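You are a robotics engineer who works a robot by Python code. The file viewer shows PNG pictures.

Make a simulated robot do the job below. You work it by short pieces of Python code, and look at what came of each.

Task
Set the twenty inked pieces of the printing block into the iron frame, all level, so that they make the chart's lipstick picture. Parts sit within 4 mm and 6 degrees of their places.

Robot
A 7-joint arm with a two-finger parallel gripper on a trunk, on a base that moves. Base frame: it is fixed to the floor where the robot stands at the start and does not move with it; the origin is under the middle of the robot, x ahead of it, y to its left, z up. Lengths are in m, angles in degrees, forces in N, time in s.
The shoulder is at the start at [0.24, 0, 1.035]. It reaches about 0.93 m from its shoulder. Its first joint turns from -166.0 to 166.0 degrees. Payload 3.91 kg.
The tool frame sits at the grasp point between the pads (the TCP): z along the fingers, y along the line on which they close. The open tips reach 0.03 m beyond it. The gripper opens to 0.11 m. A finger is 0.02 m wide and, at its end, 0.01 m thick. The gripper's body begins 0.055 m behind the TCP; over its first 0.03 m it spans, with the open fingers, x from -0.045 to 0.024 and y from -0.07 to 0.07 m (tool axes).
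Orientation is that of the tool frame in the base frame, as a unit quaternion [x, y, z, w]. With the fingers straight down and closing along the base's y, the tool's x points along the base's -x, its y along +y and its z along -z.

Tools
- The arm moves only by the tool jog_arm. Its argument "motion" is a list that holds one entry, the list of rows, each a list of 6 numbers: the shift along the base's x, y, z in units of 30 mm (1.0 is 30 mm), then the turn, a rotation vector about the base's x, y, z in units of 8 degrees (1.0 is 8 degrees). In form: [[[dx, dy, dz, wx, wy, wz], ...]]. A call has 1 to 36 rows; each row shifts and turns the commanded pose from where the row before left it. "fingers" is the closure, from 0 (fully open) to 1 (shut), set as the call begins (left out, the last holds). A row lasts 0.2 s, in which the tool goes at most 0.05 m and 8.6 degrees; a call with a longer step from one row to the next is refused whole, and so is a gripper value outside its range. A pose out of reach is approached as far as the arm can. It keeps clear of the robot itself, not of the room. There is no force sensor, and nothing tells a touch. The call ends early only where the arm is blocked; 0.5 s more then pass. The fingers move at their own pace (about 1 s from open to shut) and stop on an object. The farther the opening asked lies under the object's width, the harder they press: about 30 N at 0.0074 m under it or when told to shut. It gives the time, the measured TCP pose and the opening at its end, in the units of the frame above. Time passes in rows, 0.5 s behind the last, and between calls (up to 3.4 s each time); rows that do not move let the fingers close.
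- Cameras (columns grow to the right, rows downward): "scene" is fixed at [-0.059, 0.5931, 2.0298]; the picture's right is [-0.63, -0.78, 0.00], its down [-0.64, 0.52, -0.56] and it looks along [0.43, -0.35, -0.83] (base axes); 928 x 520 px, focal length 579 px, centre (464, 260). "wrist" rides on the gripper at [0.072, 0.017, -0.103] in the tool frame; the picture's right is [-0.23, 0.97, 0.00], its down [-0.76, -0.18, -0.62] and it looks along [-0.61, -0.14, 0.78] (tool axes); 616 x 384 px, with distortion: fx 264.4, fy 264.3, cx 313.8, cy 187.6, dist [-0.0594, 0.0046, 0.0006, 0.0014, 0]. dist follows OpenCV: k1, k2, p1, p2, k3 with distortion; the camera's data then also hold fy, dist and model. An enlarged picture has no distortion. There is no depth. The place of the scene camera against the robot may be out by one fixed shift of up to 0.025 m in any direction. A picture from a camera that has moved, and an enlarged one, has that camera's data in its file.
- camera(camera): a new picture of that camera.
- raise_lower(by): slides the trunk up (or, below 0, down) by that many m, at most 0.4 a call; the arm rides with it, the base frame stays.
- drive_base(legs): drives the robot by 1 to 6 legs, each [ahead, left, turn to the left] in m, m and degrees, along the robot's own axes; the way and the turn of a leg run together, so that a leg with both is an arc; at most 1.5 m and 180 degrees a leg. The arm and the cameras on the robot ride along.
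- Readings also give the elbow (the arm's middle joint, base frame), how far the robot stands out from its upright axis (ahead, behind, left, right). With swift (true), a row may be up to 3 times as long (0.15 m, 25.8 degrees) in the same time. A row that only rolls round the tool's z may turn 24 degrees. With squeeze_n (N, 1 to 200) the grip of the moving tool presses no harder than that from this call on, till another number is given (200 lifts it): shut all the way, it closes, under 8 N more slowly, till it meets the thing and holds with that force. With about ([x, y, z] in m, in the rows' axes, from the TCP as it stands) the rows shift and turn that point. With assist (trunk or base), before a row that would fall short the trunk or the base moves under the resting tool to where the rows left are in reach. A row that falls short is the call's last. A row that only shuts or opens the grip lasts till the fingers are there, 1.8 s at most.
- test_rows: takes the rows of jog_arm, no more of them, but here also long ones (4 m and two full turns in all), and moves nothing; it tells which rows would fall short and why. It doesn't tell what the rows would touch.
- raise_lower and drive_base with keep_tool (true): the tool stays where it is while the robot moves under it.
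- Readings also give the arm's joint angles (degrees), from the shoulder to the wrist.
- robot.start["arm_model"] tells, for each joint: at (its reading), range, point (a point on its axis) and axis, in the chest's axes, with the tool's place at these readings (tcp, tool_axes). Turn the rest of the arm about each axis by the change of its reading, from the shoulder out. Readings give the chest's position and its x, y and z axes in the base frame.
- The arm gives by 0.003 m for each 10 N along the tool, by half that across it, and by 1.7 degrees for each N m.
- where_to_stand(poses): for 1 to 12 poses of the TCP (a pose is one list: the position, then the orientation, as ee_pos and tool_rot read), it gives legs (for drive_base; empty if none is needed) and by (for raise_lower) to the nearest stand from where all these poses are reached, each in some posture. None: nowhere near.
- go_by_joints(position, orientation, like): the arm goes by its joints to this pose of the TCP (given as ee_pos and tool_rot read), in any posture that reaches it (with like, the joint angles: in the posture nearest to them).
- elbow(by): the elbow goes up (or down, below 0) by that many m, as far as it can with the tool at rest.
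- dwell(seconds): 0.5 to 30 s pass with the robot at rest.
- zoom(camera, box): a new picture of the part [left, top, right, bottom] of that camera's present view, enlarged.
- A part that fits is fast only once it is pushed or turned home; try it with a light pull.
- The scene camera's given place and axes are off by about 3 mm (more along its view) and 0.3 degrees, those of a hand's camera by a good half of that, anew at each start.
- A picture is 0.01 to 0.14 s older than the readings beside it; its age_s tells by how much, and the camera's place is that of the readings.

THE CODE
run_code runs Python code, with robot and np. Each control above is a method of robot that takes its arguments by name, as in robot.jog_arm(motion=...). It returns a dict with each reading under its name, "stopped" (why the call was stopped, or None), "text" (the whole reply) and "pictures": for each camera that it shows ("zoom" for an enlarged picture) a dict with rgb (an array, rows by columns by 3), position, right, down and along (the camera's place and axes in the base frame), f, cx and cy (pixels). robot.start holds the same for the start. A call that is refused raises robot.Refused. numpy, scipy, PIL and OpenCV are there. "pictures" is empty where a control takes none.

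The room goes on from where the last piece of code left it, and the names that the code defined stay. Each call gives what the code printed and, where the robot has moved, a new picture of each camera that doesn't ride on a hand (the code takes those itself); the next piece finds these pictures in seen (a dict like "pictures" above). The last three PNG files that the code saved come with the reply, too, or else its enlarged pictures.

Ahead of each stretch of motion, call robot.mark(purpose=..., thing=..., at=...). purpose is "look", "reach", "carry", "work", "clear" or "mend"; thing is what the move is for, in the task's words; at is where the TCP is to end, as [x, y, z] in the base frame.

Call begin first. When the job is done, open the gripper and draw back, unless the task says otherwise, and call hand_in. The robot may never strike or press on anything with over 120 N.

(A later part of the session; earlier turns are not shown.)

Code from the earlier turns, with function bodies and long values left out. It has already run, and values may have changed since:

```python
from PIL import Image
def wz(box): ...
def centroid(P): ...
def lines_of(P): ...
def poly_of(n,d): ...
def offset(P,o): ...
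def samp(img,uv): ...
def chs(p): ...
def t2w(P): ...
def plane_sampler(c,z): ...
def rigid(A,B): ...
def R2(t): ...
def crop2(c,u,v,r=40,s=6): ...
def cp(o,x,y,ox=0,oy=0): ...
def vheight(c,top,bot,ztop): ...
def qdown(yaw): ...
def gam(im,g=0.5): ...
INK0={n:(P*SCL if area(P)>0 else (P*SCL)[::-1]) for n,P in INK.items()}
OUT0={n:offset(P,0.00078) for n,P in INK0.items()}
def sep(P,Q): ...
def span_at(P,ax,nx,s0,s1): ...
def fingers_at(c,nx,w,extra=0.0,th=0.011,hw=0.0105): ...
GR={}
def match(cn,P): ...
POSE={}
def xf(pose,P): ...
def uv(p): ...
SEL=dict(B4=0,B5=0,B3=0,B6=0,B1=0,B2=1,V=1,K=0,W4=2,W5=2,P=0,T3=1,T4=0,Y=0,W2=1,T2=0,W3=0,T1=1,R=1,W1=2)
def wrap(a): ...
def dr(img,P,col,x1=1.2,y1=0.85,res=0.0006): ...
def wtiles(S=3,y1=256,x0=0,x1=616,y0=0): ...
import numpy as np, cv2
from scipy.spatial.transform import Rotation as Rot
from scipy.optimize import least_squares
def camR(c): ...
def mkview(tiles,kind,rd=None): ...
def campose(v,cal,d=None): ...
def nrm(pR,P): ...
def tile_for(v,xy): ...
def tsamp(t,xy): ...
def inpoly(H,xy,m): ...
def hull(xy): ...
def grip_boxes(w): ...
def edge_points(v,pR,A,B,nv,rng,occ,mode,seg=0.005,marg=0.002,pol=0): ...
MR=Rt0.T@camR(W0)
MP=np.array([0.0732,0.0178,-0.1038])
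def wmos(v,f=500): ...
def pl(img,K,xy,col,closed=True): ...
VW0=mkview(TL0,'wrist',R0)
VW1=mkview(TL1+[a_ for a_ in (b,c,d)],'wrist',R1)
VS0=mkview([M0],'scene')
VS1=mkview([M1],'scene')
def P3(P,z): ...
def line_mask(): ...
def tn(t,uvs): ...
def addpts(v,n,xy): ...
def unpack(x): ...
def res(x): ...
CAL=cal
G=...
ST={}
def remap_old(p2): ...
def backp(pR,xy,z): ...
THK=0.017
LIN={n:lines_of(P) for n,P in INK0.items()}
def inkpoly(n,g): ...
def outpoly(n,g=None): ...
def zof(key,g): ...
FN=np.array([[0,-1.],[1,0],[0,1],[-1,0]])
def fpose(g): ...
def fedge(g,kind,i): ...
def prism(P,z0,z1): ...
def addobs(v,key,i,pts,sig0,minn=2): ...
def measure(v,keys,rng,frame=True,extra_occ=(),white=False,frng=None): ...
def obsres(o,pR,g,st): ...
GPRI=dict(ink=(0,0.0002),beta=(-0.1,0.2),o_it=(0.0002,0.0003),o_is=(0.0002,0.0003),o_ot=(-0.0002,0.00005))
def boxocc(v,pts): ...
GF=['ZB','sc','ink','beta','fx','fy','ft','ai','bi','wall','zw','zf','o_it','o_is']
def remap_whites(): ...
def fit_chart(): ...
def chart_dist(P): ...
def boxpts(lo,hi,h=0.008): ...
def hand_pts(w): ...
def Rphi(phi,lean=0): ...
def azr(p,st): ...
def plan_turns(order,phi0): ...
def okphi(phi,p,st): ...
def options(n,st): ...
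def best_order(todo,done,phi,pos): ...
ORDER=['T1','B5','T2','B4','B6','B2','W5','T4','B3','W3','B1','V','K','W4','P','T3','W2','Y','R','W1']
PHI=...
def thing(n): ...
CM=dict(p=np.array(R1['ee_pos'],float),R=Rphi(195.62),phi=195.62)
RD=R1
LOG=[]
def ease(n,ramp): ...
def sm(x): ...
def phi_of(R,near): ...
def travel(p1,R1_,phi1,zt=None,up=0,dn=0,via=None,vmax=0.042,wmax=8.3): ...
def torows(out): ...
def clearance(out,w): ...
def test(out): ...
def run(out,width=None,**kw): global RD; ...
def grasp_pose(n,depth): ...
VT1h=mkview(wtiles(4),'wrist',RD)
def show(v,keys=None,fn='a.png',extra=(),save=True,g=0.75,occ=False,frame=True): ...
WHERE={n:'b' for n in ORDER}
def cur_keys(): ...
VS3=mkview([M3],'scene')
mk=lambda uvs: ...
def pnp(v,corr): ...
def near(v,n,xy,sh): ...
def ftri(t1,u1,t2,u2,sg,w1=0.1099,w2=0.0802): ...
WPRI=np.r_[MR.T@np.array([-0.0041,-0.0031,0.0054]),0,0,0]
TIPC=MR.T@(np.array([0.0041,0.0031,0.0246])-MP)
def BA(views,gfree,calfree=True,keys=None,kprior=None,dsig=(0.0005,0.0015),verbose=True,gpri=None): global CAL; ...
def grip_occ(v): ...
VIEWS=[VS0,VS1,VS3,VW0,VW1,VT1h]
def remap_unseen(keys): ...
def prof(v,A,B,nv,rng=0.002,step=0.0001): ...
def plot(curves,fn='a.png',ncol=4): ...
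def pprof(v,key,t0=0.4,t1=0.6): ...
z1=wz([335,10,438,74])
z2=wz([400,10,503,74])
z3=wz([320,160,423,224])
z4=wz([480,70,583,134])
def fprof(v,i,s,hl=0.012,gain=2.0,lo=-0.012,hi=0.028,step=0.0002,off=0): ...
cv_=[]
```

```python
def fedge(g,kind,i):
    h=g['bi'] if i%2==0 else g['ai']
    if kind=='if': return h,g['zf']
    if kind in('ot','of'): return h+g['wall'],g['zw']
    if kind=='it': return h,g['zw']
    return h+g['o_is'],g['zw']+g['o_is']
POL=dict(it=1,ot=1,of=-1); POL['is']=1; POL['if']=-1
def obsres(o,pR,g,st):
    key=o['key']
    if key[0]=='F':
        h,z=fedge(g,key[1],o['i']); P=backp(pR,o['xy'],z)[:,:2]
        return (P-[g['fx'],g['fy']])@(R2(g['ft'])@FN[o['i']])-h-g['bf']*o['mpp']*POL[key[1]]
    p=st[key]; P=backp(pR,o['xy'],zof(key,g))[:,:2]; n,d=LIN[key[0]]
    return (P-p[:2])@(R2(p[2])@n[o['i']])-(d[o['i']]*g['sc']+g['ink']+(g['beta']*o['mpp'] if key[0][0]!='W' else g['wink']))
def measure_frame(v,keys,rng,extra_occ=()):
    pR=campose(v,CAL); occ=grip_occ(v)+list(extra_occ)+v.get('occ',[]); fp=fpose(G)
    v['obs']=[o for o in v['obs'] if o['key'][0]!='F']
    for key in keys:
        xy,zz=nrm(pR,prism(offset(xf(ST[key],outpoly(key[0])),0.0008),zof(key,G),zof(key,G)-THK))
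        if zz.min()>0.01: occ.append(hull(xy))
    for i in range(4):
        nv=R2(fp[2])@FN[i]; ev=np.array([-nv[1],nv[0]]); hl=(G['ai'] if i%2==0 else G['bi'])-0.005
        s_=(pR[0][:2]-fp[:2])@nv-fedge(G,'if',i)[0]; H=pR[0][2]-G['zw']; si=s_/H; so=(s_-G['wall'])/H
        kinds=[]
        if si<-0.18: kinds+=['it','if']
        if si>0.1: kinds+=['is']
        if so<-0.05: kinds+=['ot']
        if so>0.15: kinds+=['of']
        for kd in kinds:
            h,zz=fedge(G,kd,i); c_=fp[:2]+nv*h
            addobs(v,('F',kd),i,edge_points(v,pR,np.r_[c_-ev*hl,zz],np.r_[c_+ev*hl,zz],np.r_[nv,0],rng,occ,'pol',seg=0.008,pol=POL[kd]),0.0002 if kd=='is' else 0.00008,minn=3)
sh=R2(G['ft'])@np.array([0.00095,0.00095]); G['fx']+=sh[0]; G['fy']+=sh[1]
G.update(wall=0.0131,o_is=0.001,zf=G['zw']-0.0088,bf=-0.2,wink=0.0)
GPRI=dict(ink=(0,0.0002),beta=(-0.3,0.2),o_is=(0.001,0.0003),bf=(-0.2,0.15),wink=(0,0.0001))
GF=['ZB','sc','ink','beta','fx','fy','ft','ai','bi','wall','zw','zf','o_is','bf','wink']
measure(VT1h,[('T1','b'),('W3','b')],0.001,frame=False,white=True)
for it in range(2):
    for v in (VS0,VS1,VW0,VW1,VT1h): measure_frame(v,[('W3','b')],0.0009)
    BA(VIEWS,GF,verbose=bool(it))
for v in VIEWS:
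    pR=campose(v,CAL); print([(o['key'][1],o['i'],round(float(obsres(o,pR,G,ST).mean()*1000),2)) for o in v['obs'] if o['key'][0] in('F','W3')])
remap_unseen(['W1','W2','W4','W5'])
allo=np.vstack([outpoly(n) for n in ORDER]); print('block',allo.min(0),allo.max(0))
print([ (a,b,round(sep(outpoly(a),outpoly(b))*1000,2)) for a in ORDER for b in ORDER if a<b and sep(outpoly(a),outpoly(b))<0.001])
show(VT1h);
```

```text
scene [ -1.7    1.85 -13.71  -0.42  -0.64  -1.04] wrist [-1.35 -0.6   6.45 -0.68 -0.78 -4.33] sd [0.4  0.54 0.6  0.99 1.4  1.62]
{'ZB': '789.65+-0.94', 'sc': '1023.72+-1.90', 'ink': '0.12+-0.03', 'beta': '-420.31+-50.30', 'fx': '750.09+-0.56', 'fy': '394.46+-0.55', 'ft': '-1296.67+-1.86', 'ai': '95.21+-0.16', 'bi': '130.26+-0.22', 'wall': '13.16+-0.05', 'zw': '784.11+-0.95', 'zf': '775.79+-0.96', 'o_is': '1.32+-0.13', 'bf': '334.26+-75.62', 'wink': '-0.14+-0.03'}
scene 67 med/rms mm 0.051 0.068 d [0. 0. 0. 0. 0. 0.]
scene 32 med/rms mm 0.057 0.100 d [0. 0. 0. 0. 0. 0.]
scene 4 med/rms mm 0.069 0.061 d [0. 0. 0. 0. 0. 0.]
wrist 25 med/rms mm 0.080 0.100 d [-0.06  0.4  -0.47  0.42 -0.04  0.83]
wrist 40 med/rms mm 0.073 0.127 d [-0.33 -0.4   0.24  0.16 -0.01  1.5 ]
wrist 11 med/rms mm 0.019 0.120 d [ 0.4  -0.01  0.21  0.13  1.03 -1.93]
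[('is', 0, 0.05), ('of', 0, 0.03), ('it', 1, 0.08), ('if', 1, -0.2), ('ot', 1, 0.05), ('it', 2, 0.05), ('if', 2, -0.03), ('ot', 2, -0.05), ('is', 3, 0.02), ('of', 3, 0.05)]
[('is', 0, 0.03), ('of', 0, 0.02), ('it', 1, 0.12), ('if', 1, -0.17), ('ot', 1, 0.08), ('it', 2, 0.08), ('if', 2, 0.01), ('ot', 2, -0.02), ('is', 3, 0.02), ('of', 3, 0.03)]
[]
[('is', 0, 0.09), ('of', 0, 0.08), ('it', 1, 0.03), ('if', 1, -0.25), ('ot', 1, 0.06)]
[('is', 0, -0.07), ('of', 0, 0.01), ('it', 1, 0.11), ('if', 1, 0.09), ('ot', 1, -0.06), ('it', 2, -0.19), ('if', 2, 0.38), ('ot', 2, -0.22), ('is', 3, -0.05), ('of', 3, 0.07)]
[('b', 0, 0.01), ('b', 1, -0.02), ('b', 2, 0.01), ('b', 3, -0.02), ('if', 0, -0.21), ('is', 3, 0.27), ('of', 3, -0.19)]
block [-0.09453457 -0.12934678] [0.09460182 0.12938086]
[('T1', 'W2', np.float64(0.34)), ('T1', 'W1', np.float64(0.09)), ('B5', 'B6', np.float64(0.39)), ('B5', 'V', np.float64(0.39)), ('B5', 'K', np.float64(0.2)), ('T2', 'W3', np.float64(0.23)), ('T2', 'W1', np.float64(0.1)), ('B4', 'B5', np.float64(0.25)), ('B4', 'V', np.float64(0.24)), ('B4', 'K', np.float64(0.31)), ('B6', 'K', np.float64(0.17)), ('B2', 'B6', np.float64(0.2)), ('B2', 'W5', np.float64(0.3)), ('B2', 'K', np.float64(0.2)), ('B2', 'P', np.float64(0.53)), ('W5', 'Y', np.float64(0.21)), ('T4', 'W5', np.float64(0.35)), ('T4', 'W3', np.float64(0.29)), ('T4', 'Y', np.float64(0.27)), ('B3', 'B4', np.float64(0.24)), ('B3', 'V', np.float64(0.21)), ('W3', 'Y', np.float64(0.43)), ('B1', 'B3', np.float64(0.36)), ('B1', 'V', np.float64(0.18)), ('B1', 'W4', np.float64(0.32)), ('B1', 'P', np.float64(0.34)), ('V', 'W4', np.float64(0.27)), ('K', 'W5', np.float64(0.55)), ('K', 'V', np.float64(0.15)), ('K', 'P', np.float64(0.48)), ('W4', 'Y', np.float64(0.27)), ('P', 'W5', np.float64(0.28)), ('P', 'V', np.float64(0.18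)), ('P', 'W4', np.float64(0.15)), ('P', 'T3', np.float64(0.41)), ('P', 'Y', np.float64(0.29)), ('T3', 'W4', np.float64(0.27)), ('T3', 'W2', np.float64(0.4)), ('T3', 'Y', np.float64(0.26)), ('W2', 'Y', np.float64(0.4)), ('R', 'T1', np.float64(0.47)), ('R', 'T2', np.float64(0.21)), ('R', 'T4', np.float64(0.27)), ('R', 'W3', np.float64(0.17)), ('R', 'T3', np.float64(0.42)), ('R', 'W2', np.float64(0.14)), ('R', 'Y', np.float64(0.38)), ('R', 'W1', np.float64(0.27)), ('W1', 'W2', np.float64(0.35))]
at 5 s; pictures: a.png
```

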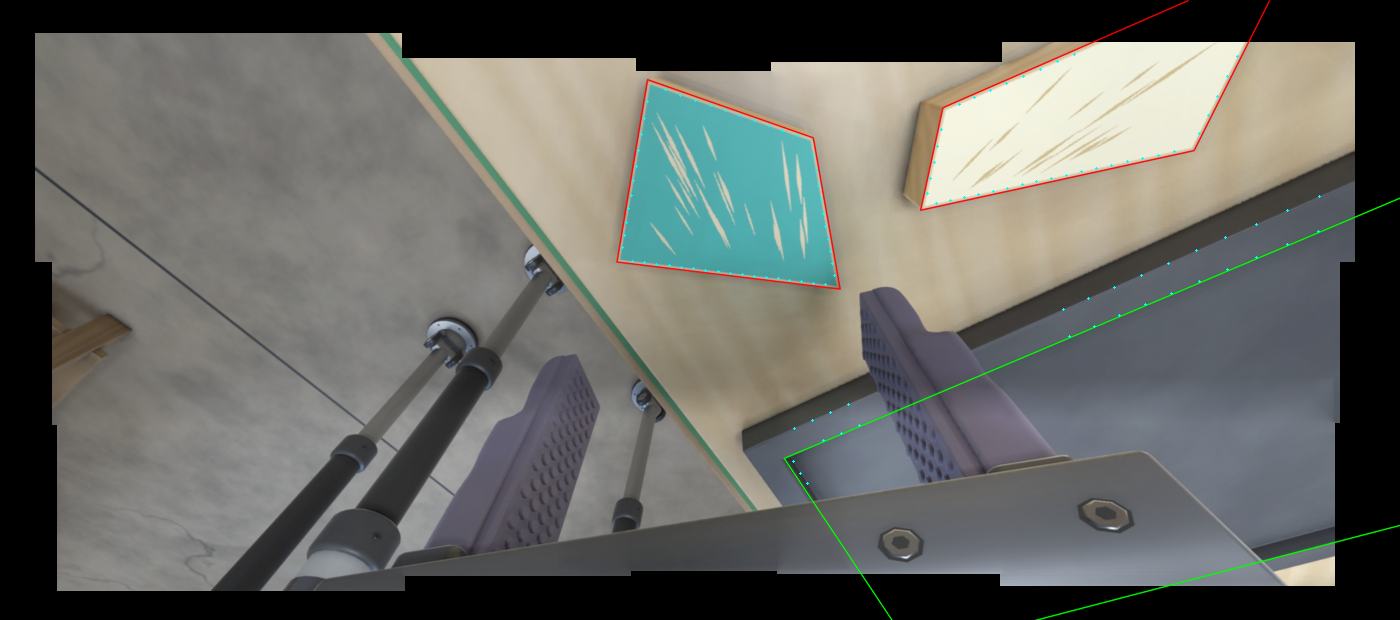

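```python
def toolpose(v):
    pc,Rc=campose(v,CAL); Rt=Rot.from_rotvec(v['d'][3:]).as_matrix()@v['R0']@MR.T
    tip=pc+Rc@TIPC
    return tip-Rt[:,2]*0.03,Rt
def sync(v):
    """take the pose seen by the camera as the commanded pose for relative moves"""
    p,R=toolpose(v); print('  true-cmd',((p-CM['p'])*1000).round(2),np.degrees(Rot.from_matrix(R@CM['R'].T).as_rotvec()).round(2))
    CM.update(p=p,R=R,phi=phi_of(R,CM['phi']))
def descend(p1,R1_,phi1,lead=None,vz=0.009):
    """sideways correction first, flowing into the descent"""
    p0,R0_=CM['p'],CM['R']; p1=np.array(p1,float); dl=np.linalg.norm((p1-p0)[:2]); rv=Rot.from_matrix(R1_@R0_.T).as_rotvec()
    nl=lead or max(1,int(np.ceil(dl/0.011)),int(np.ceil(np.degrees(np.linalg.norm(rv))/4))); nz=max(2,int(np.ceil(abs(p1[2]-p0[2])/vz)))+1
    N=nz+max(0,nl-2)+(1 if dl>0.004 else 0); sl=np.r_[ease(nl,1),np.ones(N-nl)]
    v_=np.minimum(1,(nz-np.arange(nz)-0.5)/2); v_[0]*=0.7; sz=np.r_[np.zeros(N-nz),np.cumsum(v_)/v_.sum()]
    return [(np.r_[p0[:2]+(p1-p0)[:2]*a,p0[2]+(p1-p0)[2]*b],Rot.from_rotvec(rv*a).as_matrix()@R0_,CM['phi']+(phi1-CM['phi'])*a) for a,b in zip(sl,sz)]
def look(keys=None,S=4):
    v=mkview(wtiles(S),'wrist',RD); return v
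n='T1'; sync(VT1h)
p,Rg,ph,wd=grasp_pose(n,0.006); out=descend(p,Rg,ph); print(p,ph,[np.round((o[0]-p)*1000,1).tolist() for o in out])
F=fingers_at(p[:2],Rg[:2,1],0.0802,0,th=0.013); print([(m,round(min(sep(f,xf(ST[(m,'b')],outpoly(m))) for f in F),4)) for m in ('T1','W3','B5','W5')])
robot.mark(purpose='reach',thing=thing(n),at=p.round(4).tolist())
run(out)
VT1g=look(); measure(VT1g,[('T1','b'),('W3','b')],0.002,frame=False,white=True)
BA([VT1g],[],calfree=False,keys=[],dsig=(0.001,0.002)); print((toolpose(VT1g)[0]-CM['p'])*1000)
show(VT1g);
```

```text
true-cmd [-1.09  1.18  3.14] [-0.12  0.27 -0.16]
[0.5949086  0.55636605 0.81365443] 93.24404793780666 [[-3.8, -21.2, 38.2], [-1.3, -7.1, 38.2], [0.0, 0.0, 32.5], [0.0, 0.0, 24.4], [0.0, 0.0, 16.3], [0.0, 0.0, 8.1], [0.0, 0.0, 2.0], [0.0, 0.0, 0.0]]
[('T1', np.float64(0.0069)), ('W3', np.float64(0.0086)), ('B5', np.float64(0.0546)), ('W5', np.float64(0.0646))]
t=7.3 rows=8 stopped=None pos=[0.5933, 0.5561, 0.8114] err=[-1.6 -0.3 -2.3] [ 0.33 -0.15 -0.17] w=0.0802 J=[19.4, 104.8, -101.2, 124.3, -84.0, 72.4, 25.0] elbow=[0.7262, 0.2343, 1.1231] chestz=1.0351
wrist 7 med/rms mm 0.019 0.046 d [ 0.9   1.31  1.57 -0.35  1.65 -4.08]
[-0.69465089  0.47719951 -1.84875429]
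at 7 s; pictures: scene, a.png
```

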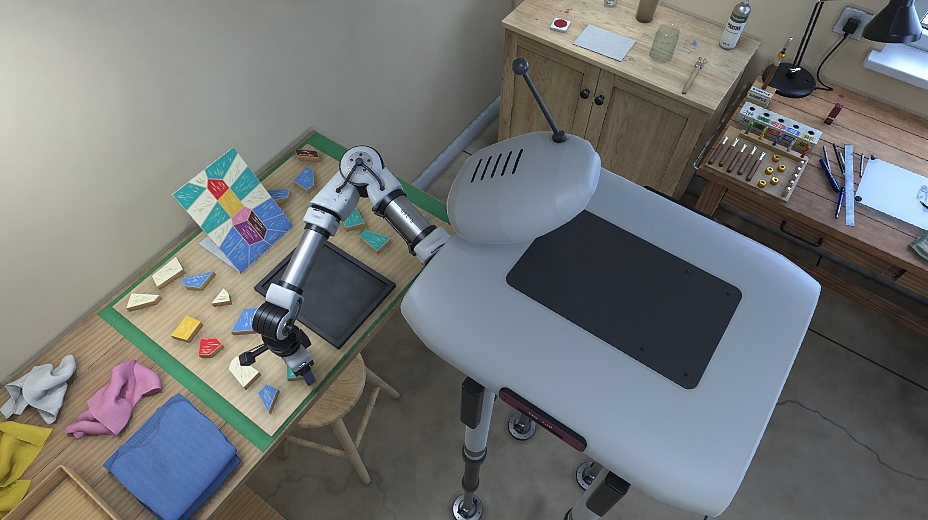

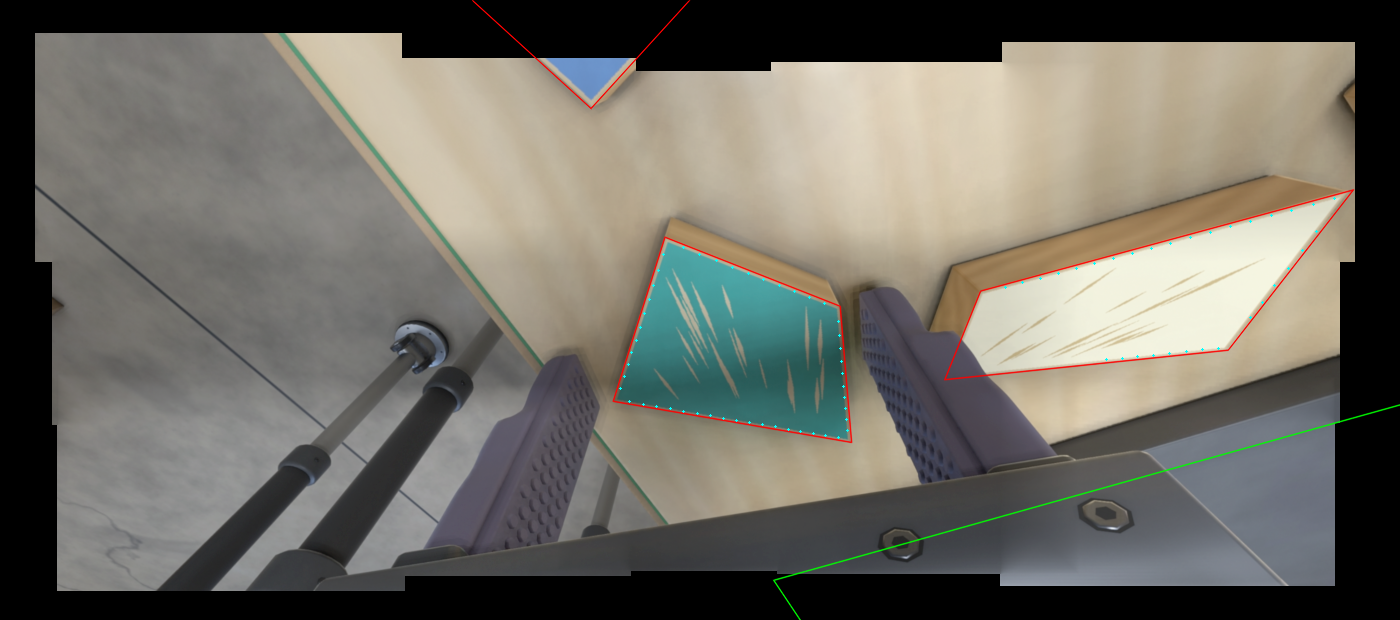

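```python
def still(n=1): return [(CM['p'].copy(),CM['R'].copy(),CM['phi'])]*n
def quick(S=3):
    return mkview([wz(b) for b in ([190,50,395,178],[340,50,545,178],[190,130,395,258],[340,130,545,258])],'wrist',RD)
sync(VT1g)
p,Rg,ph,wd=grasp_pose(n,0.006); print((p-CM['p'])*1000)
run([(p,Rg,ph)]*2)
v=quick(); measure(v,[('T1','b'),('W3','b')],0.002,frame=False,white=True)
BA([v],[],calfree=False,keys=[],dsig=(0.001,0.002)); VT1g2=v
pp,RR=toolpose(v); print((pp-CM['p'])*1000,np.degrees(Rot.from_matrix(RR@CM['R'].T).as_rotvec()))
```

```text
true-cmd [-0.69  0.48 -1.85] [ 0.23  0.07 -0.2 ]
[ 0.69465089 -0.47719951  1.84875429]
t=7.8 rows=2 stopped=None pos=[0.5944, 0.5561, 0.812] err=[-0.5 -0.3 -1.7] [ 0.1  -0.56  0.57] w=0.0802 J=[19.3, 105.1, -101.1, 124.4, -83.8, 72.8, 24.6] elbow=[0.7252, 0.2368, 1.123] chestz=1.0351
wrist 6 med/rms mm 0.014 0.021 d [ 0.35  0.54  1.03  0.81 -1.98 -3.47]
[-0.34407743  0.07950745  0.38115895] [ 0.08211955 -0.57565349  0.47592997]
at 8 s; pictures: scene, 137_zoom.png, 138_zoom.png, 139_zoom.png
```

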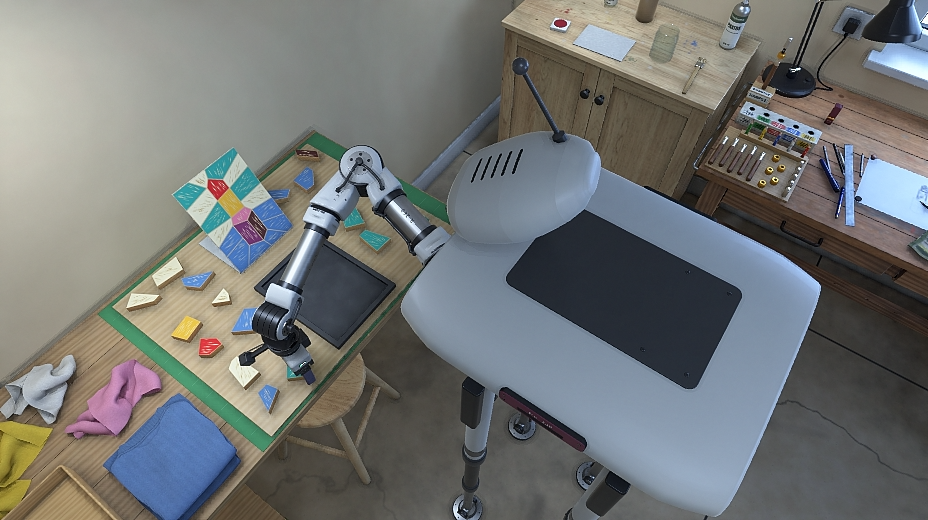

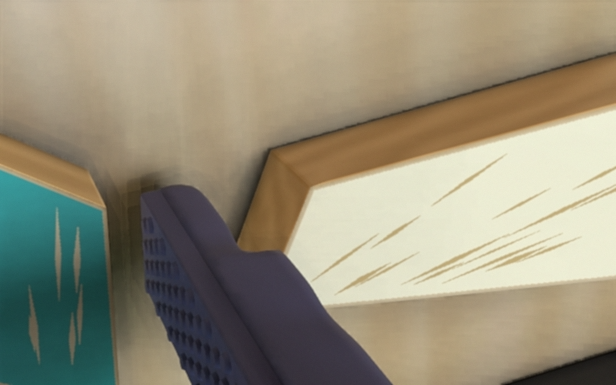

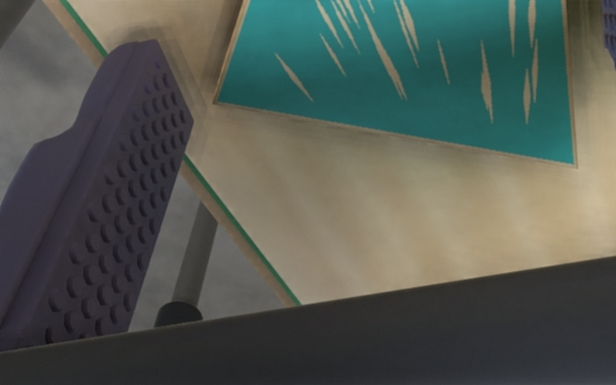

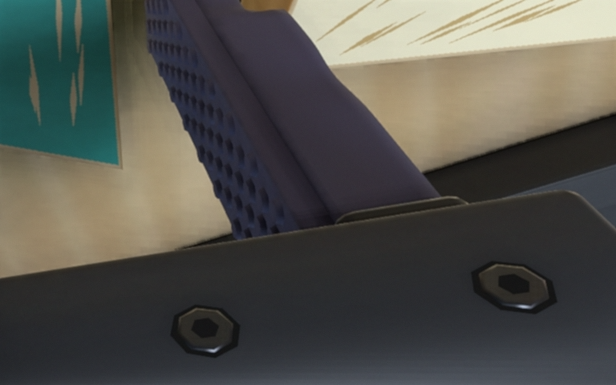

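```python
def rep(v,tag=''):
    pp,RR=toolpose(v); print(tag,'true-cmd',((pp-CM['p'])*1000).round(2),np.degrees(Rot.from_matrix(RR@CM['R'].T).as_rotvec()).round(2),'cam',v['p0'],v['tiles'][0]['age_s'])
rep(VT1g2,'before')
v=quick(); measure(v,[('T1','b'),('W3','b')],0.002,frame=False,white=True); BA([v],[],calfree=False,keys=[],dsig=(0.001,0.002)); rep(v,'now')
run(still(1),0.0,squeeze_n=15)
VT1c=look(); v=VT1c; ST[('T1c','b')]=ST[('T1','b')].copy()
for D_ in (INK0,LIN): D_['T1c']=D_['T1']
measure(v,[('T1c','b'),('W3','b'),('B5','b')],0.002,frame=False,white=True)
BA([v],[],calfree=False,keys=[('T1c','b')],dsig=(0.001,0.002)); rep(v,'closed')
c_=GR['T1'][1]['c']; print('piece moved',(xf(ST[('T1c','b')],c_)-xf(ST[('T1','b')],c_))*1000,np.degrees(ST[('T1c','b')][2]-ST[('T1','b')][2]))
show(v,keys=[('T1c','b'),('W3','b'),('B5','b')]);
```

```text
before true-cmd [-0.34  0.08  0.38] [ 0.08 -0.58  0.48] cam [0.6055 0.629  0.917 ] 0.029
wrist 6 med/rms mm 0.014 0.021 d [ 0.35  0.53  1.03  0.84 -1.97 -3.47]
now true-cmd [-0.34  0.08  0.38] [ 0.08 -0.57  0.48] cam [0.6055 0.629  0.917 ] 0.029
t=9.2 rows=1 stopped=None pos=[0.595, 0.5544, 0.8131] err=[ 0.1 -2.  -0.6] [ 0.1  -0.56  0.57] w=0.0653 J=[19.4, 105.2, -101.1, 124.4, -83.8, 72.8, 24.5] elbow=[0.7233, 0.2368, 1.1205] chestz=1.0351
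wrist 7 med/rms mm 0.017 0.023 d [-0.31  0.19 -0.02  0.77 -0.38 -1.23]
closed true-cmd [ 0.2  -0.42  0.47] [ 0.05 -0.52  0.49] cam [0.6068 0.6289 0.9181] 0.034
piece moved [ 0.17785092 -0.07329698] 0.012876732281308374
at 9 s; pictures: scene, a.png
```

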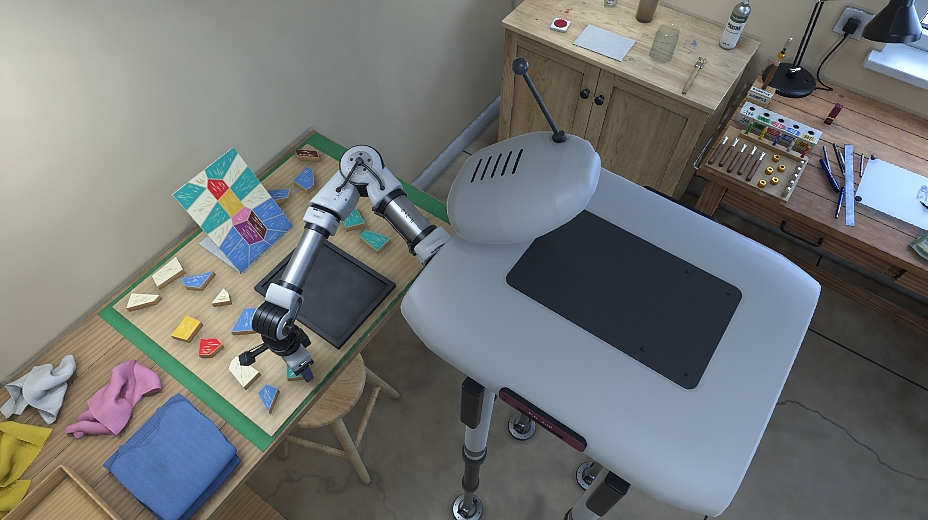

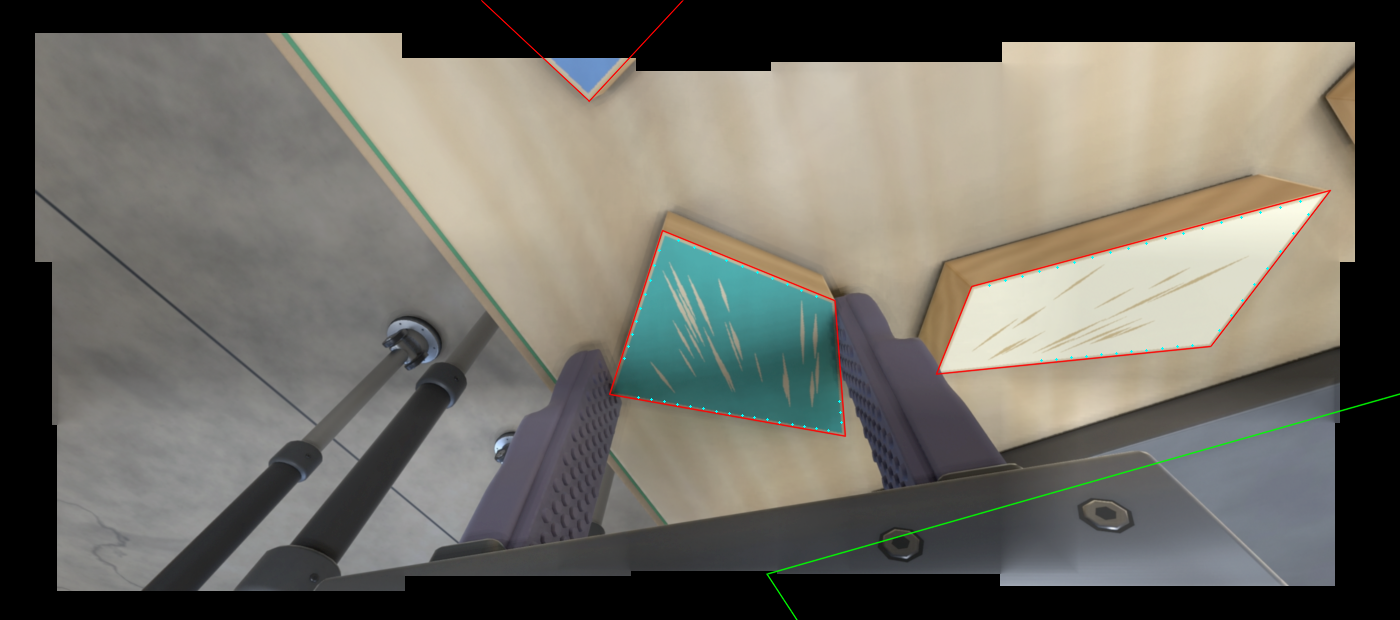

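```python
def Rz(t): return Rot.from_euler('z',t).as_matrix()
def held_obs(v,n,Hc,rng):
    """ink edge points of the held piece; Hc=(R,t) piece->camera"""
    pR=(-Hc[0].T@Hc[1],Hc[0].T); P=inkpoly(n,G); nn,_=lines_of(P); Q=P3(P,0); tmp=dict(obs=[])
    occ=[line_mask()]
    for Bx in grip_boxes(v['rd']['gripper_width']+0.0016)[:2]:
        Bx=Bx.copy(); Bx[:,2]=np.minimum(Bx[:,2],0.024)
        q=(Bx+[0.0041,0.0031,-0.0054]-MP)@MR; q[:,2]=np.maximum(q[:,2],0.003); occ.append(hull(q[:,:2]/q[:,2:]))
    for i in range(len(P)):
        addobs(tmp,(n,'h'),i,edge_points(v,pR,Q[i],Q[(i+1)%len(P)],np.r_[nn[i],0],rng,occ,'white' if n[0]=='W' else 'ink',seg=0.003,marg=0.0015),0.00003)
    return tmp['obs']
def held_res(obs,n,Hc):
    pR=(-Hc[0].T@Hc[1],Hc[0].T); nn,d=LIN[n]
    return [backp(pR,o['xy'],0)[:,:2]@nn[o['i']]-(d[o['i']]*G['sc']+G['ink']+(G['beta']*o['mpp'] if n[0]!='W' else G['wink'])) for o in obs]
def held_fit(v,n,Hc,ref=None,rng=0.001,sp=0.0005,sr=0.015):
    c0=np.r_[GR[n][SEL[n]]['c']*G['sc'],-0.003]
    def ap(x):
        Rd=Rot.from_rotvec(x[3:]).as_matrix(); return Hc[0]@Rd,Hc[1]+Hc[0]@(x[:3]+c0-Rd@c0)
    x=np.zeros(6)
    for rg in (rng,0.0006):
        obs=held_obs(v,n,ap(x),rg)
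        def f(x):
            r=held_res(obs,n,ap(x)); pR=(-ap(x)[0].T@ap(x)[1],ap(x)[0].T); out=[]
            for o,e in zip(obs,r):
                if ref and o['i'] in ref: e=e-np.c_[backp(pR,o['xy'],0)[:,:2]@[-LIN[n][0][o['i']][1],LIN[n][0][o['i']][0]],np.ones(len(e))]@ref[o['i']]
                out.append(e/o['sig'])
            return np.concatenate(out+[x[:3]/sp,x[3:]/sr])
        s=least_squares(f,x,x_scale=[1e-4]*3+[2e-3]*3,loss='soft_l1',f_scale=2); x=s.x
    print('  held: edges',[(o['i'],len(o['xy'])) for o in obs],'slip mm',(x[:3]*1000).round(2),'deg',np.degrees(x[3:]).round(2),'chi',np.sqrt(np.mean(s.fun[:-6]**2)).round(2))
    return ap(x),obs
def held_ref(v,n,Hc):
    obs=held_obs(v,n,Hc,0.0007); pR=(-Hc[0].T@Hc[1],Hc[0].T); ref={}
    for o,e in zip(obs,held_res(obs,n,Hc)):
        s_=backp(pR,o['xy'],0)[:,:2]@[-LIN[n][0][o['i']][1],LIN[n][0][o['i']][0]]
        ref[o['i']]=np.polyfit(s_,e,1) if np.ptp(s_)>0.015 else np.array([0,e.mean()])
    print('  ref res',[(o['i'],len(e),round(float(e.mean()*1000),3)) for o,e in zip(obs,held_res(obs,n,Hc))])
    return ref
def piece_world(v,Hc):
    pc,Rc=campose(v,CAL); return Rc@Hc[0],pc+Rc@Hc[1]
def tool_for(v,Hc,pose,ztop,Rtilt=np.eye(3)):
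    Rw,tw=piece_world(v,Hc); pt,Rt=toolpose(v); Rd=Rtilt@Rz(pose[2]); td=np.r_[pose[:2],ztop]
    dR=Rd@Rw.T; return td+dR@(pt-tw),dR@Rt
def cellpose(n,da=0,db=0,dth=0):
    """nominal pose shifted in frame axes, turned about the centroid"""
    c_=centroid(outpoly(n)); f=fpose(G); th=f[2]+dth
    return np.r_[xf(f,c_+[da,db])-R2(th)@c_,th]
def celloff(n,pose):
    c_=centroid(outpoly(n)); f=fpose(G)
    return np.r_[(xf(pose,c_)-f[:2])@R2(f[2])-c_,np.radians(wrap(np.degrees(pose[2]-f[2])))]
def flatpose(n,Rw,tw,z=-THK):
    """2d pose of the piece's underside"""
    th=np.arctan2(Rw[1,0]-Rw[0,1],Rw[0,0]+Rw[1,1]); c_=centroid(outpoly(n)); p=Rw@np.r_[c_,z]+tw
    return np.r_[p[:2]-R2(th)@c_,th],p[2]
VIEWS+= [VT1g,VT1c]
for v in (VT1g,): measure(v,[('T1','b'),('W3','b'),('B5','b')],0.0008,frame=False,white=True)
measure(VT1c,[('T1c','b'),('W3','b'),('B5','b')],0.0008,frame=False,white=True)
for v in (VT1g,VT1c): measure_frame(v,[('W3','b'),('T1','b')],0.0008)
BA(VIEWS,GF,dsig=(0.0007,0.002),verbose=3); remap_unseen(['W1','W2','W4','W5'])
G['ZF']=G['zf']+0.0173
pc,Rc=campose(VT1c,CAL); po=ST[('T1c','b')]; HC=(Rc.T@Rz(po[2]),Rc.T@(np.r_[po[:2],G['ZB']]-pc)); REF=held_ref(VT1c,'T1',HC)
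WHERE['T1']='h'
rep(VT1c)
# keep the command chain; aim with the offset seen so far
def aim(p,R):  # true pose wanted -> commanded pose
    return p-OFF['p'],Rot.from_rotvec(-OFF['r']).as_matrix()@R
OFF=dict(p=np.zeros(3),r=np.zeros(3))
pose=cellpose('T1',0.002,-0.002); zt=G['zw']+0.0013+0.006+0.0173
p,Rg=tool_for(VT1c,HC,pose,zt); ph=phi_of(Rg,PHI['T1'][1]); out=travel(p,Rg,ph,zt=CM['p'][2]+0.04,up=2,dn=1)
print(p,ph,len(out),clearance(out,0.066),test(out),[np.round(o[0],3).tolist() for o in out])
robot.mark(purpose='carry',thing=thing('T1'),at=tool_for(VT1c,HC,cellpose('T1'),G['ZF'])[0].round(4).tolist())
run(out+[out[-1]])
VT1p=look(); v=VT1p
HC2,hobs=held_fit(v,'T1',HC,REF)
def held_occ(n,Hc):
    q=prism(offset(outpoly(n),0.001),0.0005,-THK-0.0005)@Hc[0].T+Hc[1]; return hull(q[:,:2]/q[:,2:])
def held_poly(n,Hc):
    q=P3(outpoly(n),0)@Hc[0].T+Hc[1]; return q[:,:2]/q[:,2:]
measure(v,cur_keys(),0.002,frame=False,extra_occ=[held_occ('T1',HC2)]); measure_frame(v,cur_keys(),0.002,[held_occ('T1',HC2)])
BA([v],[],calfree=False,keys=[],dsig=(0.001,0.002)); rep(v)
show(v,extra=[held_poly('T1',HC2)]);
```

```text
scene [ -1.24   1.82 -13.58  -0.54  -0.58  -0.87] wrist [-1.66 -0.61  6.44 -0.36 -0.66 -3.43] sd [0.44 0.55 0.61 1.08 1.56 1.79]
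{'ZB': '789.23+-0.89', 'sc': '1023.77+-1.99', 'ink': '0.13+-0.03', 'beta': '-423.86+-49.99', 'fx': '749.88+-0.57', 'fy': '394.01+-0.56', 'ft': '-1296.87+-2.09', 'ai': '95.22+-0.17', 'bi': '130.27+-0.24', 'wall': '13.16+-0.05', 'zw': '783.78+-0.90', 'zf': '775.44+-0.92', 'o_is': '1.32+-0.13', 'bf': '324.14+-74.85', 'wink': '-0.12+-0.03'}
wrist 11 med/rms mm 0.020 0.125 d [ 0.51 -0.37 -0.18 -0.74  1.51 -1.14]
wrist 8 med/rms mm 0.011 0.019 d [ 0.47  0.8   1.4   0.59 -1.25 -1.04]
wrist 8 med/rms mm 0.012 0.019 d [-0.27 -0.23 -0.38  0.72 -0.19 -0.43]
  ref res [(0, 23, 0.011), (1, 14, 0.024), (2, 14, 0.015), (3, 15, -0.012)]
 true-cmd [ 0.02 -0.75  0.1 ] [ 0.05 -0.51  0.53] cam [0.6068 0.6289 0.9181] 0.034
[0.82717451 0.48494826 0.83289378] 50.64400752937422 12 0.064 every row is in reach [[0.595, 0.556, 0.82], [0.595, 0.556, 0.834], [0.601, 0.554, 0.847], [0.621, 0.548, 0.854], [0.653, 0.539, 0.854], [0.692, 0.527, 0.854], [0.73, 0.515, 0.854], [0.769, 0.503, 0.854], [0.801, 0.493, 0.85], [0.821, 0.487, 0.843], [0.827, 0.485, 0.836], [0.827, 0.485, 0.833]]
t=12.1 rows=13 stopped=None pos=[0.8293, 0.4851, 0.8309] err=[ 2.1  0.2 -2. ] [-0.53 -0.24  0.28] w=0.0653 J=[32.7, 105.0, -103.2, 98.0, -77.4, 76.0, 26.7] elbow=[0.7167, 0.1524, 1.1198] chestz=1.0351
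  held: edges [(0, 23), (1, 14), (2, 14), (3, 15)] slip mm [ 0.01 -0.01 -0.01] deg [-0.01  0.01 -0.  ] chi 0.07
wrist 9 med/rms mm 0.027 0.229 d [-0.19 -1.26  0.31 -1.45 -1.86 -1.5 ]
 true-cmd [ 3.28  0.28 -0.31] [-0.6  -0.34  0.44] cam [0.8881 0.5334 0.9361] 0.044
at 12 s; pictures: scene, a.png
```

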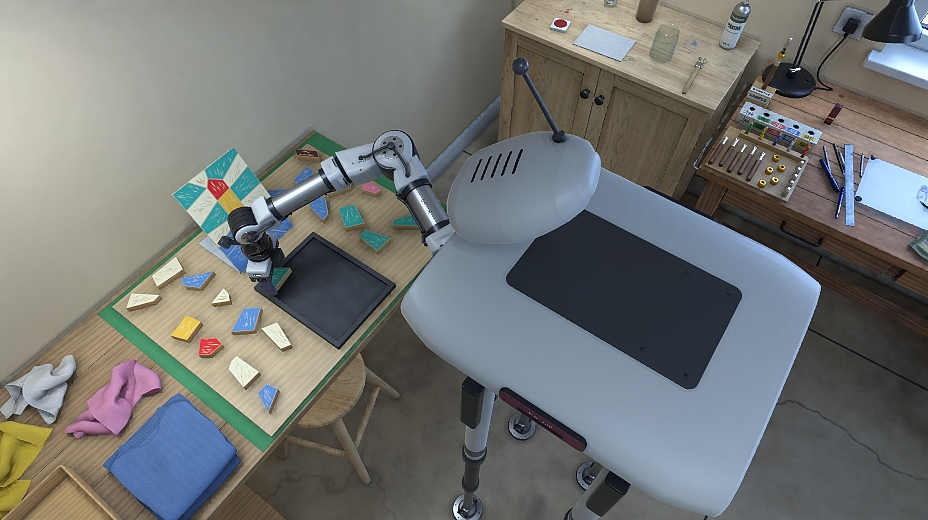

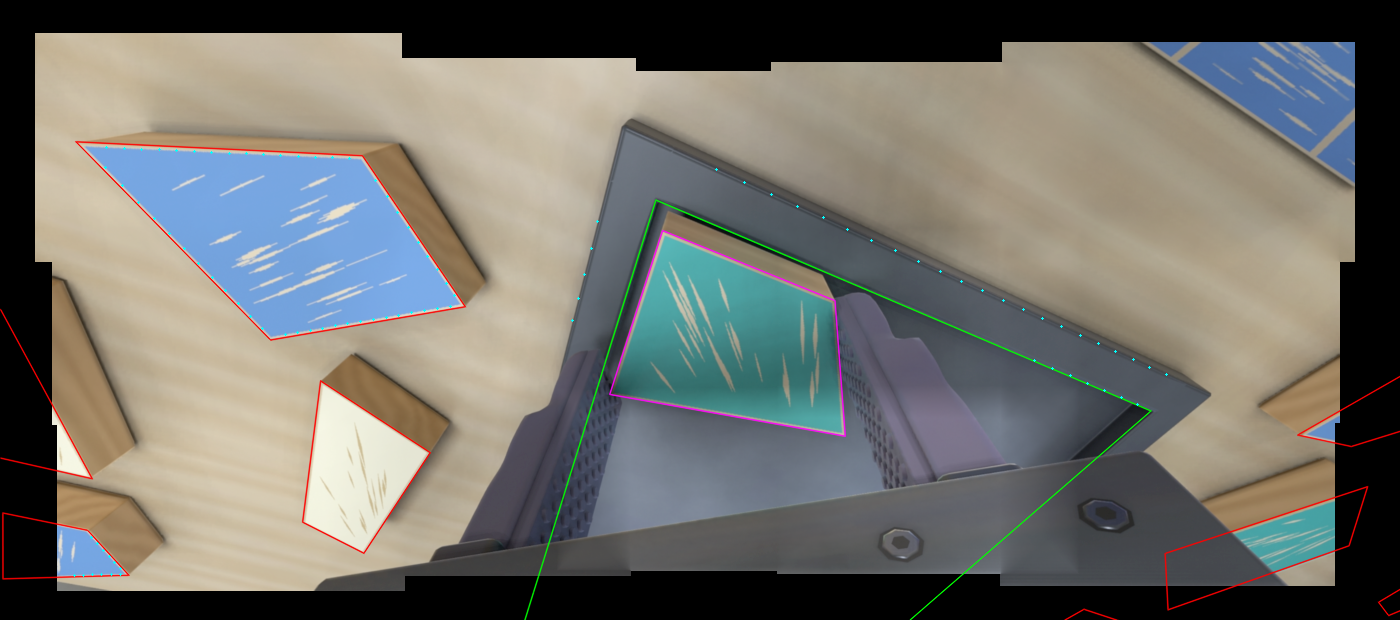

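```python
AM=robot.start['arm_model']
def FK(q):
    T=np.eye(4); 
    for i in range(7):
        R=Rot.from_rotvec(np.array(AM['axis'][i])/np.linalg.norm(AM['axis'][i])*np.radians(q[i]-AM['at'][i])).as_matrix(); p=np.array(AM['point'][i])
        M=np.eye(4); M[:3,:3]=R; M[:3,3]=p-R@p; T=T@M
    return T[:3,:3]@AM['tcp']+T[:3,3],T[:3,:3]@np.array(AM['tool_axes']).T
def FKw(r):
    p,R=FK(r['joint angles']); A=np.array(r['chest axes']).T; return A@p+r['chest position'],A@R
def Jac(r):
    q=np.array(r['joint angles'],float); p0,R0_=FK(q); A=np.array(r['chest axes']).T; J=np.zeros((6,7))
    for i in range(7):
        q2=q.copy(); q2[i]+=0.01; p,R=FK(q2); J[:3,i]=A@(p-p0)/0.01; J[3:,i]=A@np.degrees(Rot.from_matrix(R@R0_.T).as_rotvec())/0.01
    return J
rv=lambda A,B:np.degrees(Rot.from_matrix(A@B.T).as_rotvec())
v=VT1p
measure(v,cur_keys(),0.001,frame=False,extra_occ=[held_occ('T1',HC2)]); measure_frame(v,cur_keys(),0.0008,[held_occ('T1',HC2)])
VIEWS.append(v); BA(VIEWS,GF,dsig=(0.0007,0.002),verbose=7); G['ZF']=G['zf']+0.0173
pR=campose(v,CAL); print([(o['key'],o['i'],len(o['xy']),round(float(obsres(o,pR,G,ST).mean()*1000),2)) for o in v['obs']])
BA([VT1g2],[],calfree=False,keys=[],dsig=(0.001,0.002),verbose=False)
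offs=[np.zeros(6),np.array([-1.09,1.18,3.14,-0.12,0.27,-0.16])]; offs.append(offs[1]+[-0.69,0.48,-1.85,0.23,0.07,-0.2]); offs+= [offs[2]]*2
for (cm,r),vv,of in zip(LOG,(VT1h,VT1g,VT1g2,VT1c,VT1p),offs):
    pt,Rt=toolpose(vv); pf,Rf=FKw(r)
    print('true-chain',((pt-cm['p'])*1000+of[:3]).round(1),(rv(Rt,cm['R'])+of[3:]).round(2),'| FK-chain',((pf-cm['p'])*1000+of[:3]).round(1),(rv(Rf,cm['R'])+of[3:]).round(2),'| read-true',((r['ee_pos']-pt)*1000).round(1),rv(Rot.from_quat(r['tool_rot']).as_matrix(),Rt).round(2),r['chest position'],r['chest axes'][0])
print(Jac(RD)[:3].round(4)*1000)
```

```text
scene [ -0.65   1.64 -13.5   -0.43  -1.31  -1.91] wrist [-1.61 -0.59  6.47 -0.28  0.22 -3.83] sd [0.44 0.55 0.61 0.98 1.4  1.6 ]
{'ZB': '789.14+-0.84', 'sc': '1023.98+-1.78', 'ink': '0.12+-0.03', 'beta': '-407.50+-43.56', 'fx': '750.19+-0.44', 'fy': '394.38+-0.44', 'ft': '-1295.64+-1.84', 'ai': '95.23+-0.15', 'bi': '130.30+-0.21', 'wall': '13.16+-0.04', 'zw': '783.68+-0.86', 'zf': '775.31+-0.87', 'o_is': '1.39+-0.11', 'bf': '303.15+-70.99', 'wink': '-0.12+-0.02'}
scene 4 med/rms mm 0.073 0.062 d [0. 0. 0. 0. 0. 0.]
wrist 25 med/rms mm 0.088 0.105 d [ 0.03  0.21 -0.87 -0.77 -0.34  1.61]
wrist 40 med/rms mm 0.081 0.127 d [-0.49 -0.54 -0.07 -0.84 -0.42  2.37]
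wrist 11 med/rms mm 0.021 0.122 d [ 0.47 -0.13 -0.25 -0.62  1.89 -0.95]
wrist 8 med/rms mm 0.011 0.019 d [ 0.4   1.02  1.33  0.78 -0.87 -0.84]
wrist 8 med/rms mm 0.011 0.019 d [-0.35 -0.01 -0.45  0.9   0.19 -0.22]
wrist 9 med/rms mm 0.010 0.032 d [-0.05 -0.58  0.29 -1.68 -1.51 -1.19]
[(('B5', 'b'), 1, 6, 0.0), (('B5', 'b'), 2, 6, -0.0), (('B2', 'b'), 0, 15, -0.01), (('B2', 'b'), 1, 12, 0.0), (('B2', 'b'), 2, 14, -0.01), (('B2', 'b'), 3, 9, 0.0), (('F', 'is'), 2, 6, 0.09), (('F', 'of'), 2, 22, -0.02), (('F', 'ot'), 3, 5, 0.0)]
true-chain [-1.1  1.   2.7] [-0.16  0.31 -0.1 ] | FK-chain [-1.7 -0.8  2.1] [-0.13  0.21 -0.07] | read-true [-1.9 -0.2 -0.6] [ 0.08 -0.23  0.09] [0.2771, 0.1952, 1.0351] [0.9629, 0.2698, 0.0]
true-chain [-1.9  1.5  0.9] [ 0.18  0.2  -0.17] | FK-chain [-2.2  0.5  0.9] [ 0.2   0.09 -0.17] | read-true [-0.8 -0.6 -0. ] [ 0.03 -0.08 -0.15] [0.2772, 0.1953, 1.0351] [0.9629, 0.2698, 0.0]
true-chain [-2.2  1.6  1.2] [ 0.17 -0.19  0.18] | FK-chain [-3.1 -0.3  0.6] [ 0.04 -0.15  0.19] | read-true [-0.1 -0.2 -1.5] [ 0.04 -0.03  0.02] [0.2771, 0.1952, 1.0351] [0.9629, 0.2698, 0.0001]
true-chain [-1.7  1.1  1.3] [ 0.17 -0.14  0.18] | FK-chain [-2.1 -0.6  0.9] [ 0.03 -0.25  0.18] | read-true [ 0.  -1.4 -0.6] [ 0.04 -0.08  0.02] [0.2771, 0.1953, 1.0351] [0.9629, 0.2698, 0.0]
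true-chain [1.7 2.4 1. ] [-0.5   0.02  0.1 ] | FK-chain [1.  0.5 0.2] [-0.49  0.06 -0.02] | read-true [-1.4 -0.6 -1.7] [ 0.09  0.07 -0.18] [0.2772, 0.1952, 1.0351] [0.9629, 0.2698, 0.0]
[[ 4.6  3.4 -0.2 -6.9 -3.4 -0.8  0. ]
 [-8.  -1.   5.3  1.   0.7 -3.5  0. ]
 [ 0.   6.3  6.5 -1.6 -0.1  0.   0. ]]
at 12 s; pictures: none, as the robot has not moved
```

```python
HC=HC2; CHAIN=dict(p=np.array([-1.78,1.66,1.29])/1000,r=np.array([0.11,0.34,-0.36])); ERR=[]
def sync(v):
    p,R=toolpose(v); dp=p-CM['p']; dr=rv(R,CM['R']); CHAIN['p']=CHAIN['p']+dp; CHAIN['r']=CHAIN['r']+dr
    print('  true-cmd',(dp*1000).round(2),dr.round(2),' chain',(CHAIN['p']*1000).round(2),CHAIN['r'].round(2))
    ERR.append((dp,dr,dict(CHAIN),RD['joint angles']))
    CM.update(p=p,R=R,phi=phi_of(R,CM['phi']))
def wallgaps(n,pose):
    P=(xf(pose,outpoly(n))-fpose(G)[:2])@R2(G['ft'])
    return np.array([P[:,1].min()+G['bi'],G['ai']-P[:,0].max(),G['bi']-P[:,1].max(),P[:,0].min()+G['ai']])
def gaps(n,pose,lim=0.005):
    out={nm:round(float(g*1000),2) for nm,g in zip(('near','right','far','left'),wallgaps(n,pose)) if g<lim}
    for m,w_ in WHERE.items():
        if w_=='f' and m!=n:
            s_=sep(xf(pose,outpoly(n)),xf(ST[(m,'f')],outpoly(m)))
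            if s_<lim: out[m]=round(float(s_*1000),2)
    return out
def status(v,n):
    Rw,tw=piece_world(v,HC); po,zb=flatpose(n,Rw,tw); of=celloff(n,po); tilt=np.degrees(Rw[:2,2]@R2(G['ft']))
    tp=toolpose(v); tipz=min((tp[0]+tp[1]@[sx*0.01,sy*(v['rd']['gripper_width']/2+0.005),0.03])[2] for sx in(1,-1) for sy in(1,-1))
    print(f'  {n}: off {(of[:2]*1000).round(2)} {np.degrees(of[2]):.2f}deg, under {1000*(zb-G["ZF"]+THK):.2f} above floor, tilt {tilt.round(2)}, tips {1000*(tipz-G["ZF"]):.2f} over tops, gaps',gaps(n,po),'cam sd',(v['sd']*1000).round(2))
    return po,zb
THK=0.0173
def localize(v,n=None,rng=0.0022,white=True):
    global HC
    occ=[]
    if n: HC,_=held_fit(v,n,HC,REF); occ=[held_occ(n,HC)]
    keys=[k_ for k_ in cur_keys() if k_[0][0]!='W' or k_ in KNOWN]
    for rg in (rng,0.0008):
        measure(v,keys,rg,frame=False,extra_occ=occ,white=white); measure_frame(v,cur_keys(),rg,occ)
        BA([v],[],calfree=False,keys=[],dsig=(0.001,0.002),verbose=rg<0.001)
KNOWN={('W3','b')}
sync(VT1p); status(VT1p,'T1'); print(gaps('T1',cellpose('T1')))
g0=wallgaps('T1',cellpose('T1')); snug=(-(g0[3]-0.00015),g0[2]-0.00015)
p,Rg=tool_for(VT1p,HC,cellpose('T1',snug[0]+0.0015,snug[1]-0.0015),G['ZF']+0.002)
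out=descend(p,Rg,phi_of(Rg,CM['phi']),lead=2,vz=0.004); print([np.round((o[0]-p)*1000,1).tolist() for o in out])
run(out+[out[-1]])
v=VT1q=look(); localize(v,'T1'); sync(v); status(v,'T1'); show(v,extra=[held_poly('T1',HC)]);
```

```text
true-cmd [ 3.49  0.77 -0.31] [-0.61 -0.32  0.46]  chain [1.71 2.43 0.98] [-0.5   0.02  0.1 ]
  T1: off [3.06 1.38] 0.43deg, under 15.80 above floor, tilt [-0.69 -0.15], tips 9.18 over tops, gaps {'far': -0.56, 'left': 3.62} cam sd [0.48 0.51 0.35 1.33 0.94 0.9 ]
{'far': 0.95, 'left': 0.74}
[[1.2, -0.5, 10.9], [0.0, 0.0, 7.3], [0.0, 0.0, 3.6], [0.0, 0.0, 0.9], [0.0, 0.0, 0.0]]
t=13.6 rows=6 stopped=None pos=[0.8255, 0.486, 0.8193] err=[-2.8 -0.8  0.2] [ 0.24 -0.02 -0.1 ] w=0.0653 J=[32.8, 103.9, -103.9, 98.7, -78.3, 74.5, 27.7] elbow=[0.7193, 0.151, 1.1158] chestz=1.0351
  held: edges [(0, 23), (1, 14), (2, 14), (3, 15)] slip mm [ 0.01 -0.01  0.02] deg [-0.12 -0.13  0.  ] chi 0.07
wrist 11 med/rms mm 0.037 0.229 d [ 0.3  -0.3   0.68  0.62 -2.11  2.12]
  true-cmd [-1.32 -0.08  0.58] [ 0.24 -0.09 -0.01]  chain [0.39 2.35 1.56] [-0.26 -0.07  0.08]
  T1: off [ 0.52 -1.92] -0.01deg, under 2.90 above floor, tilt [ 0.08 -0.03], tips -3.20 over tops, gaps {'far': 2.87, 'left': 1.25} cam sd [0.05 0.1  0.1  0.48 0.38 0.37]
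at 14 s; pictures: scene, a.png
```

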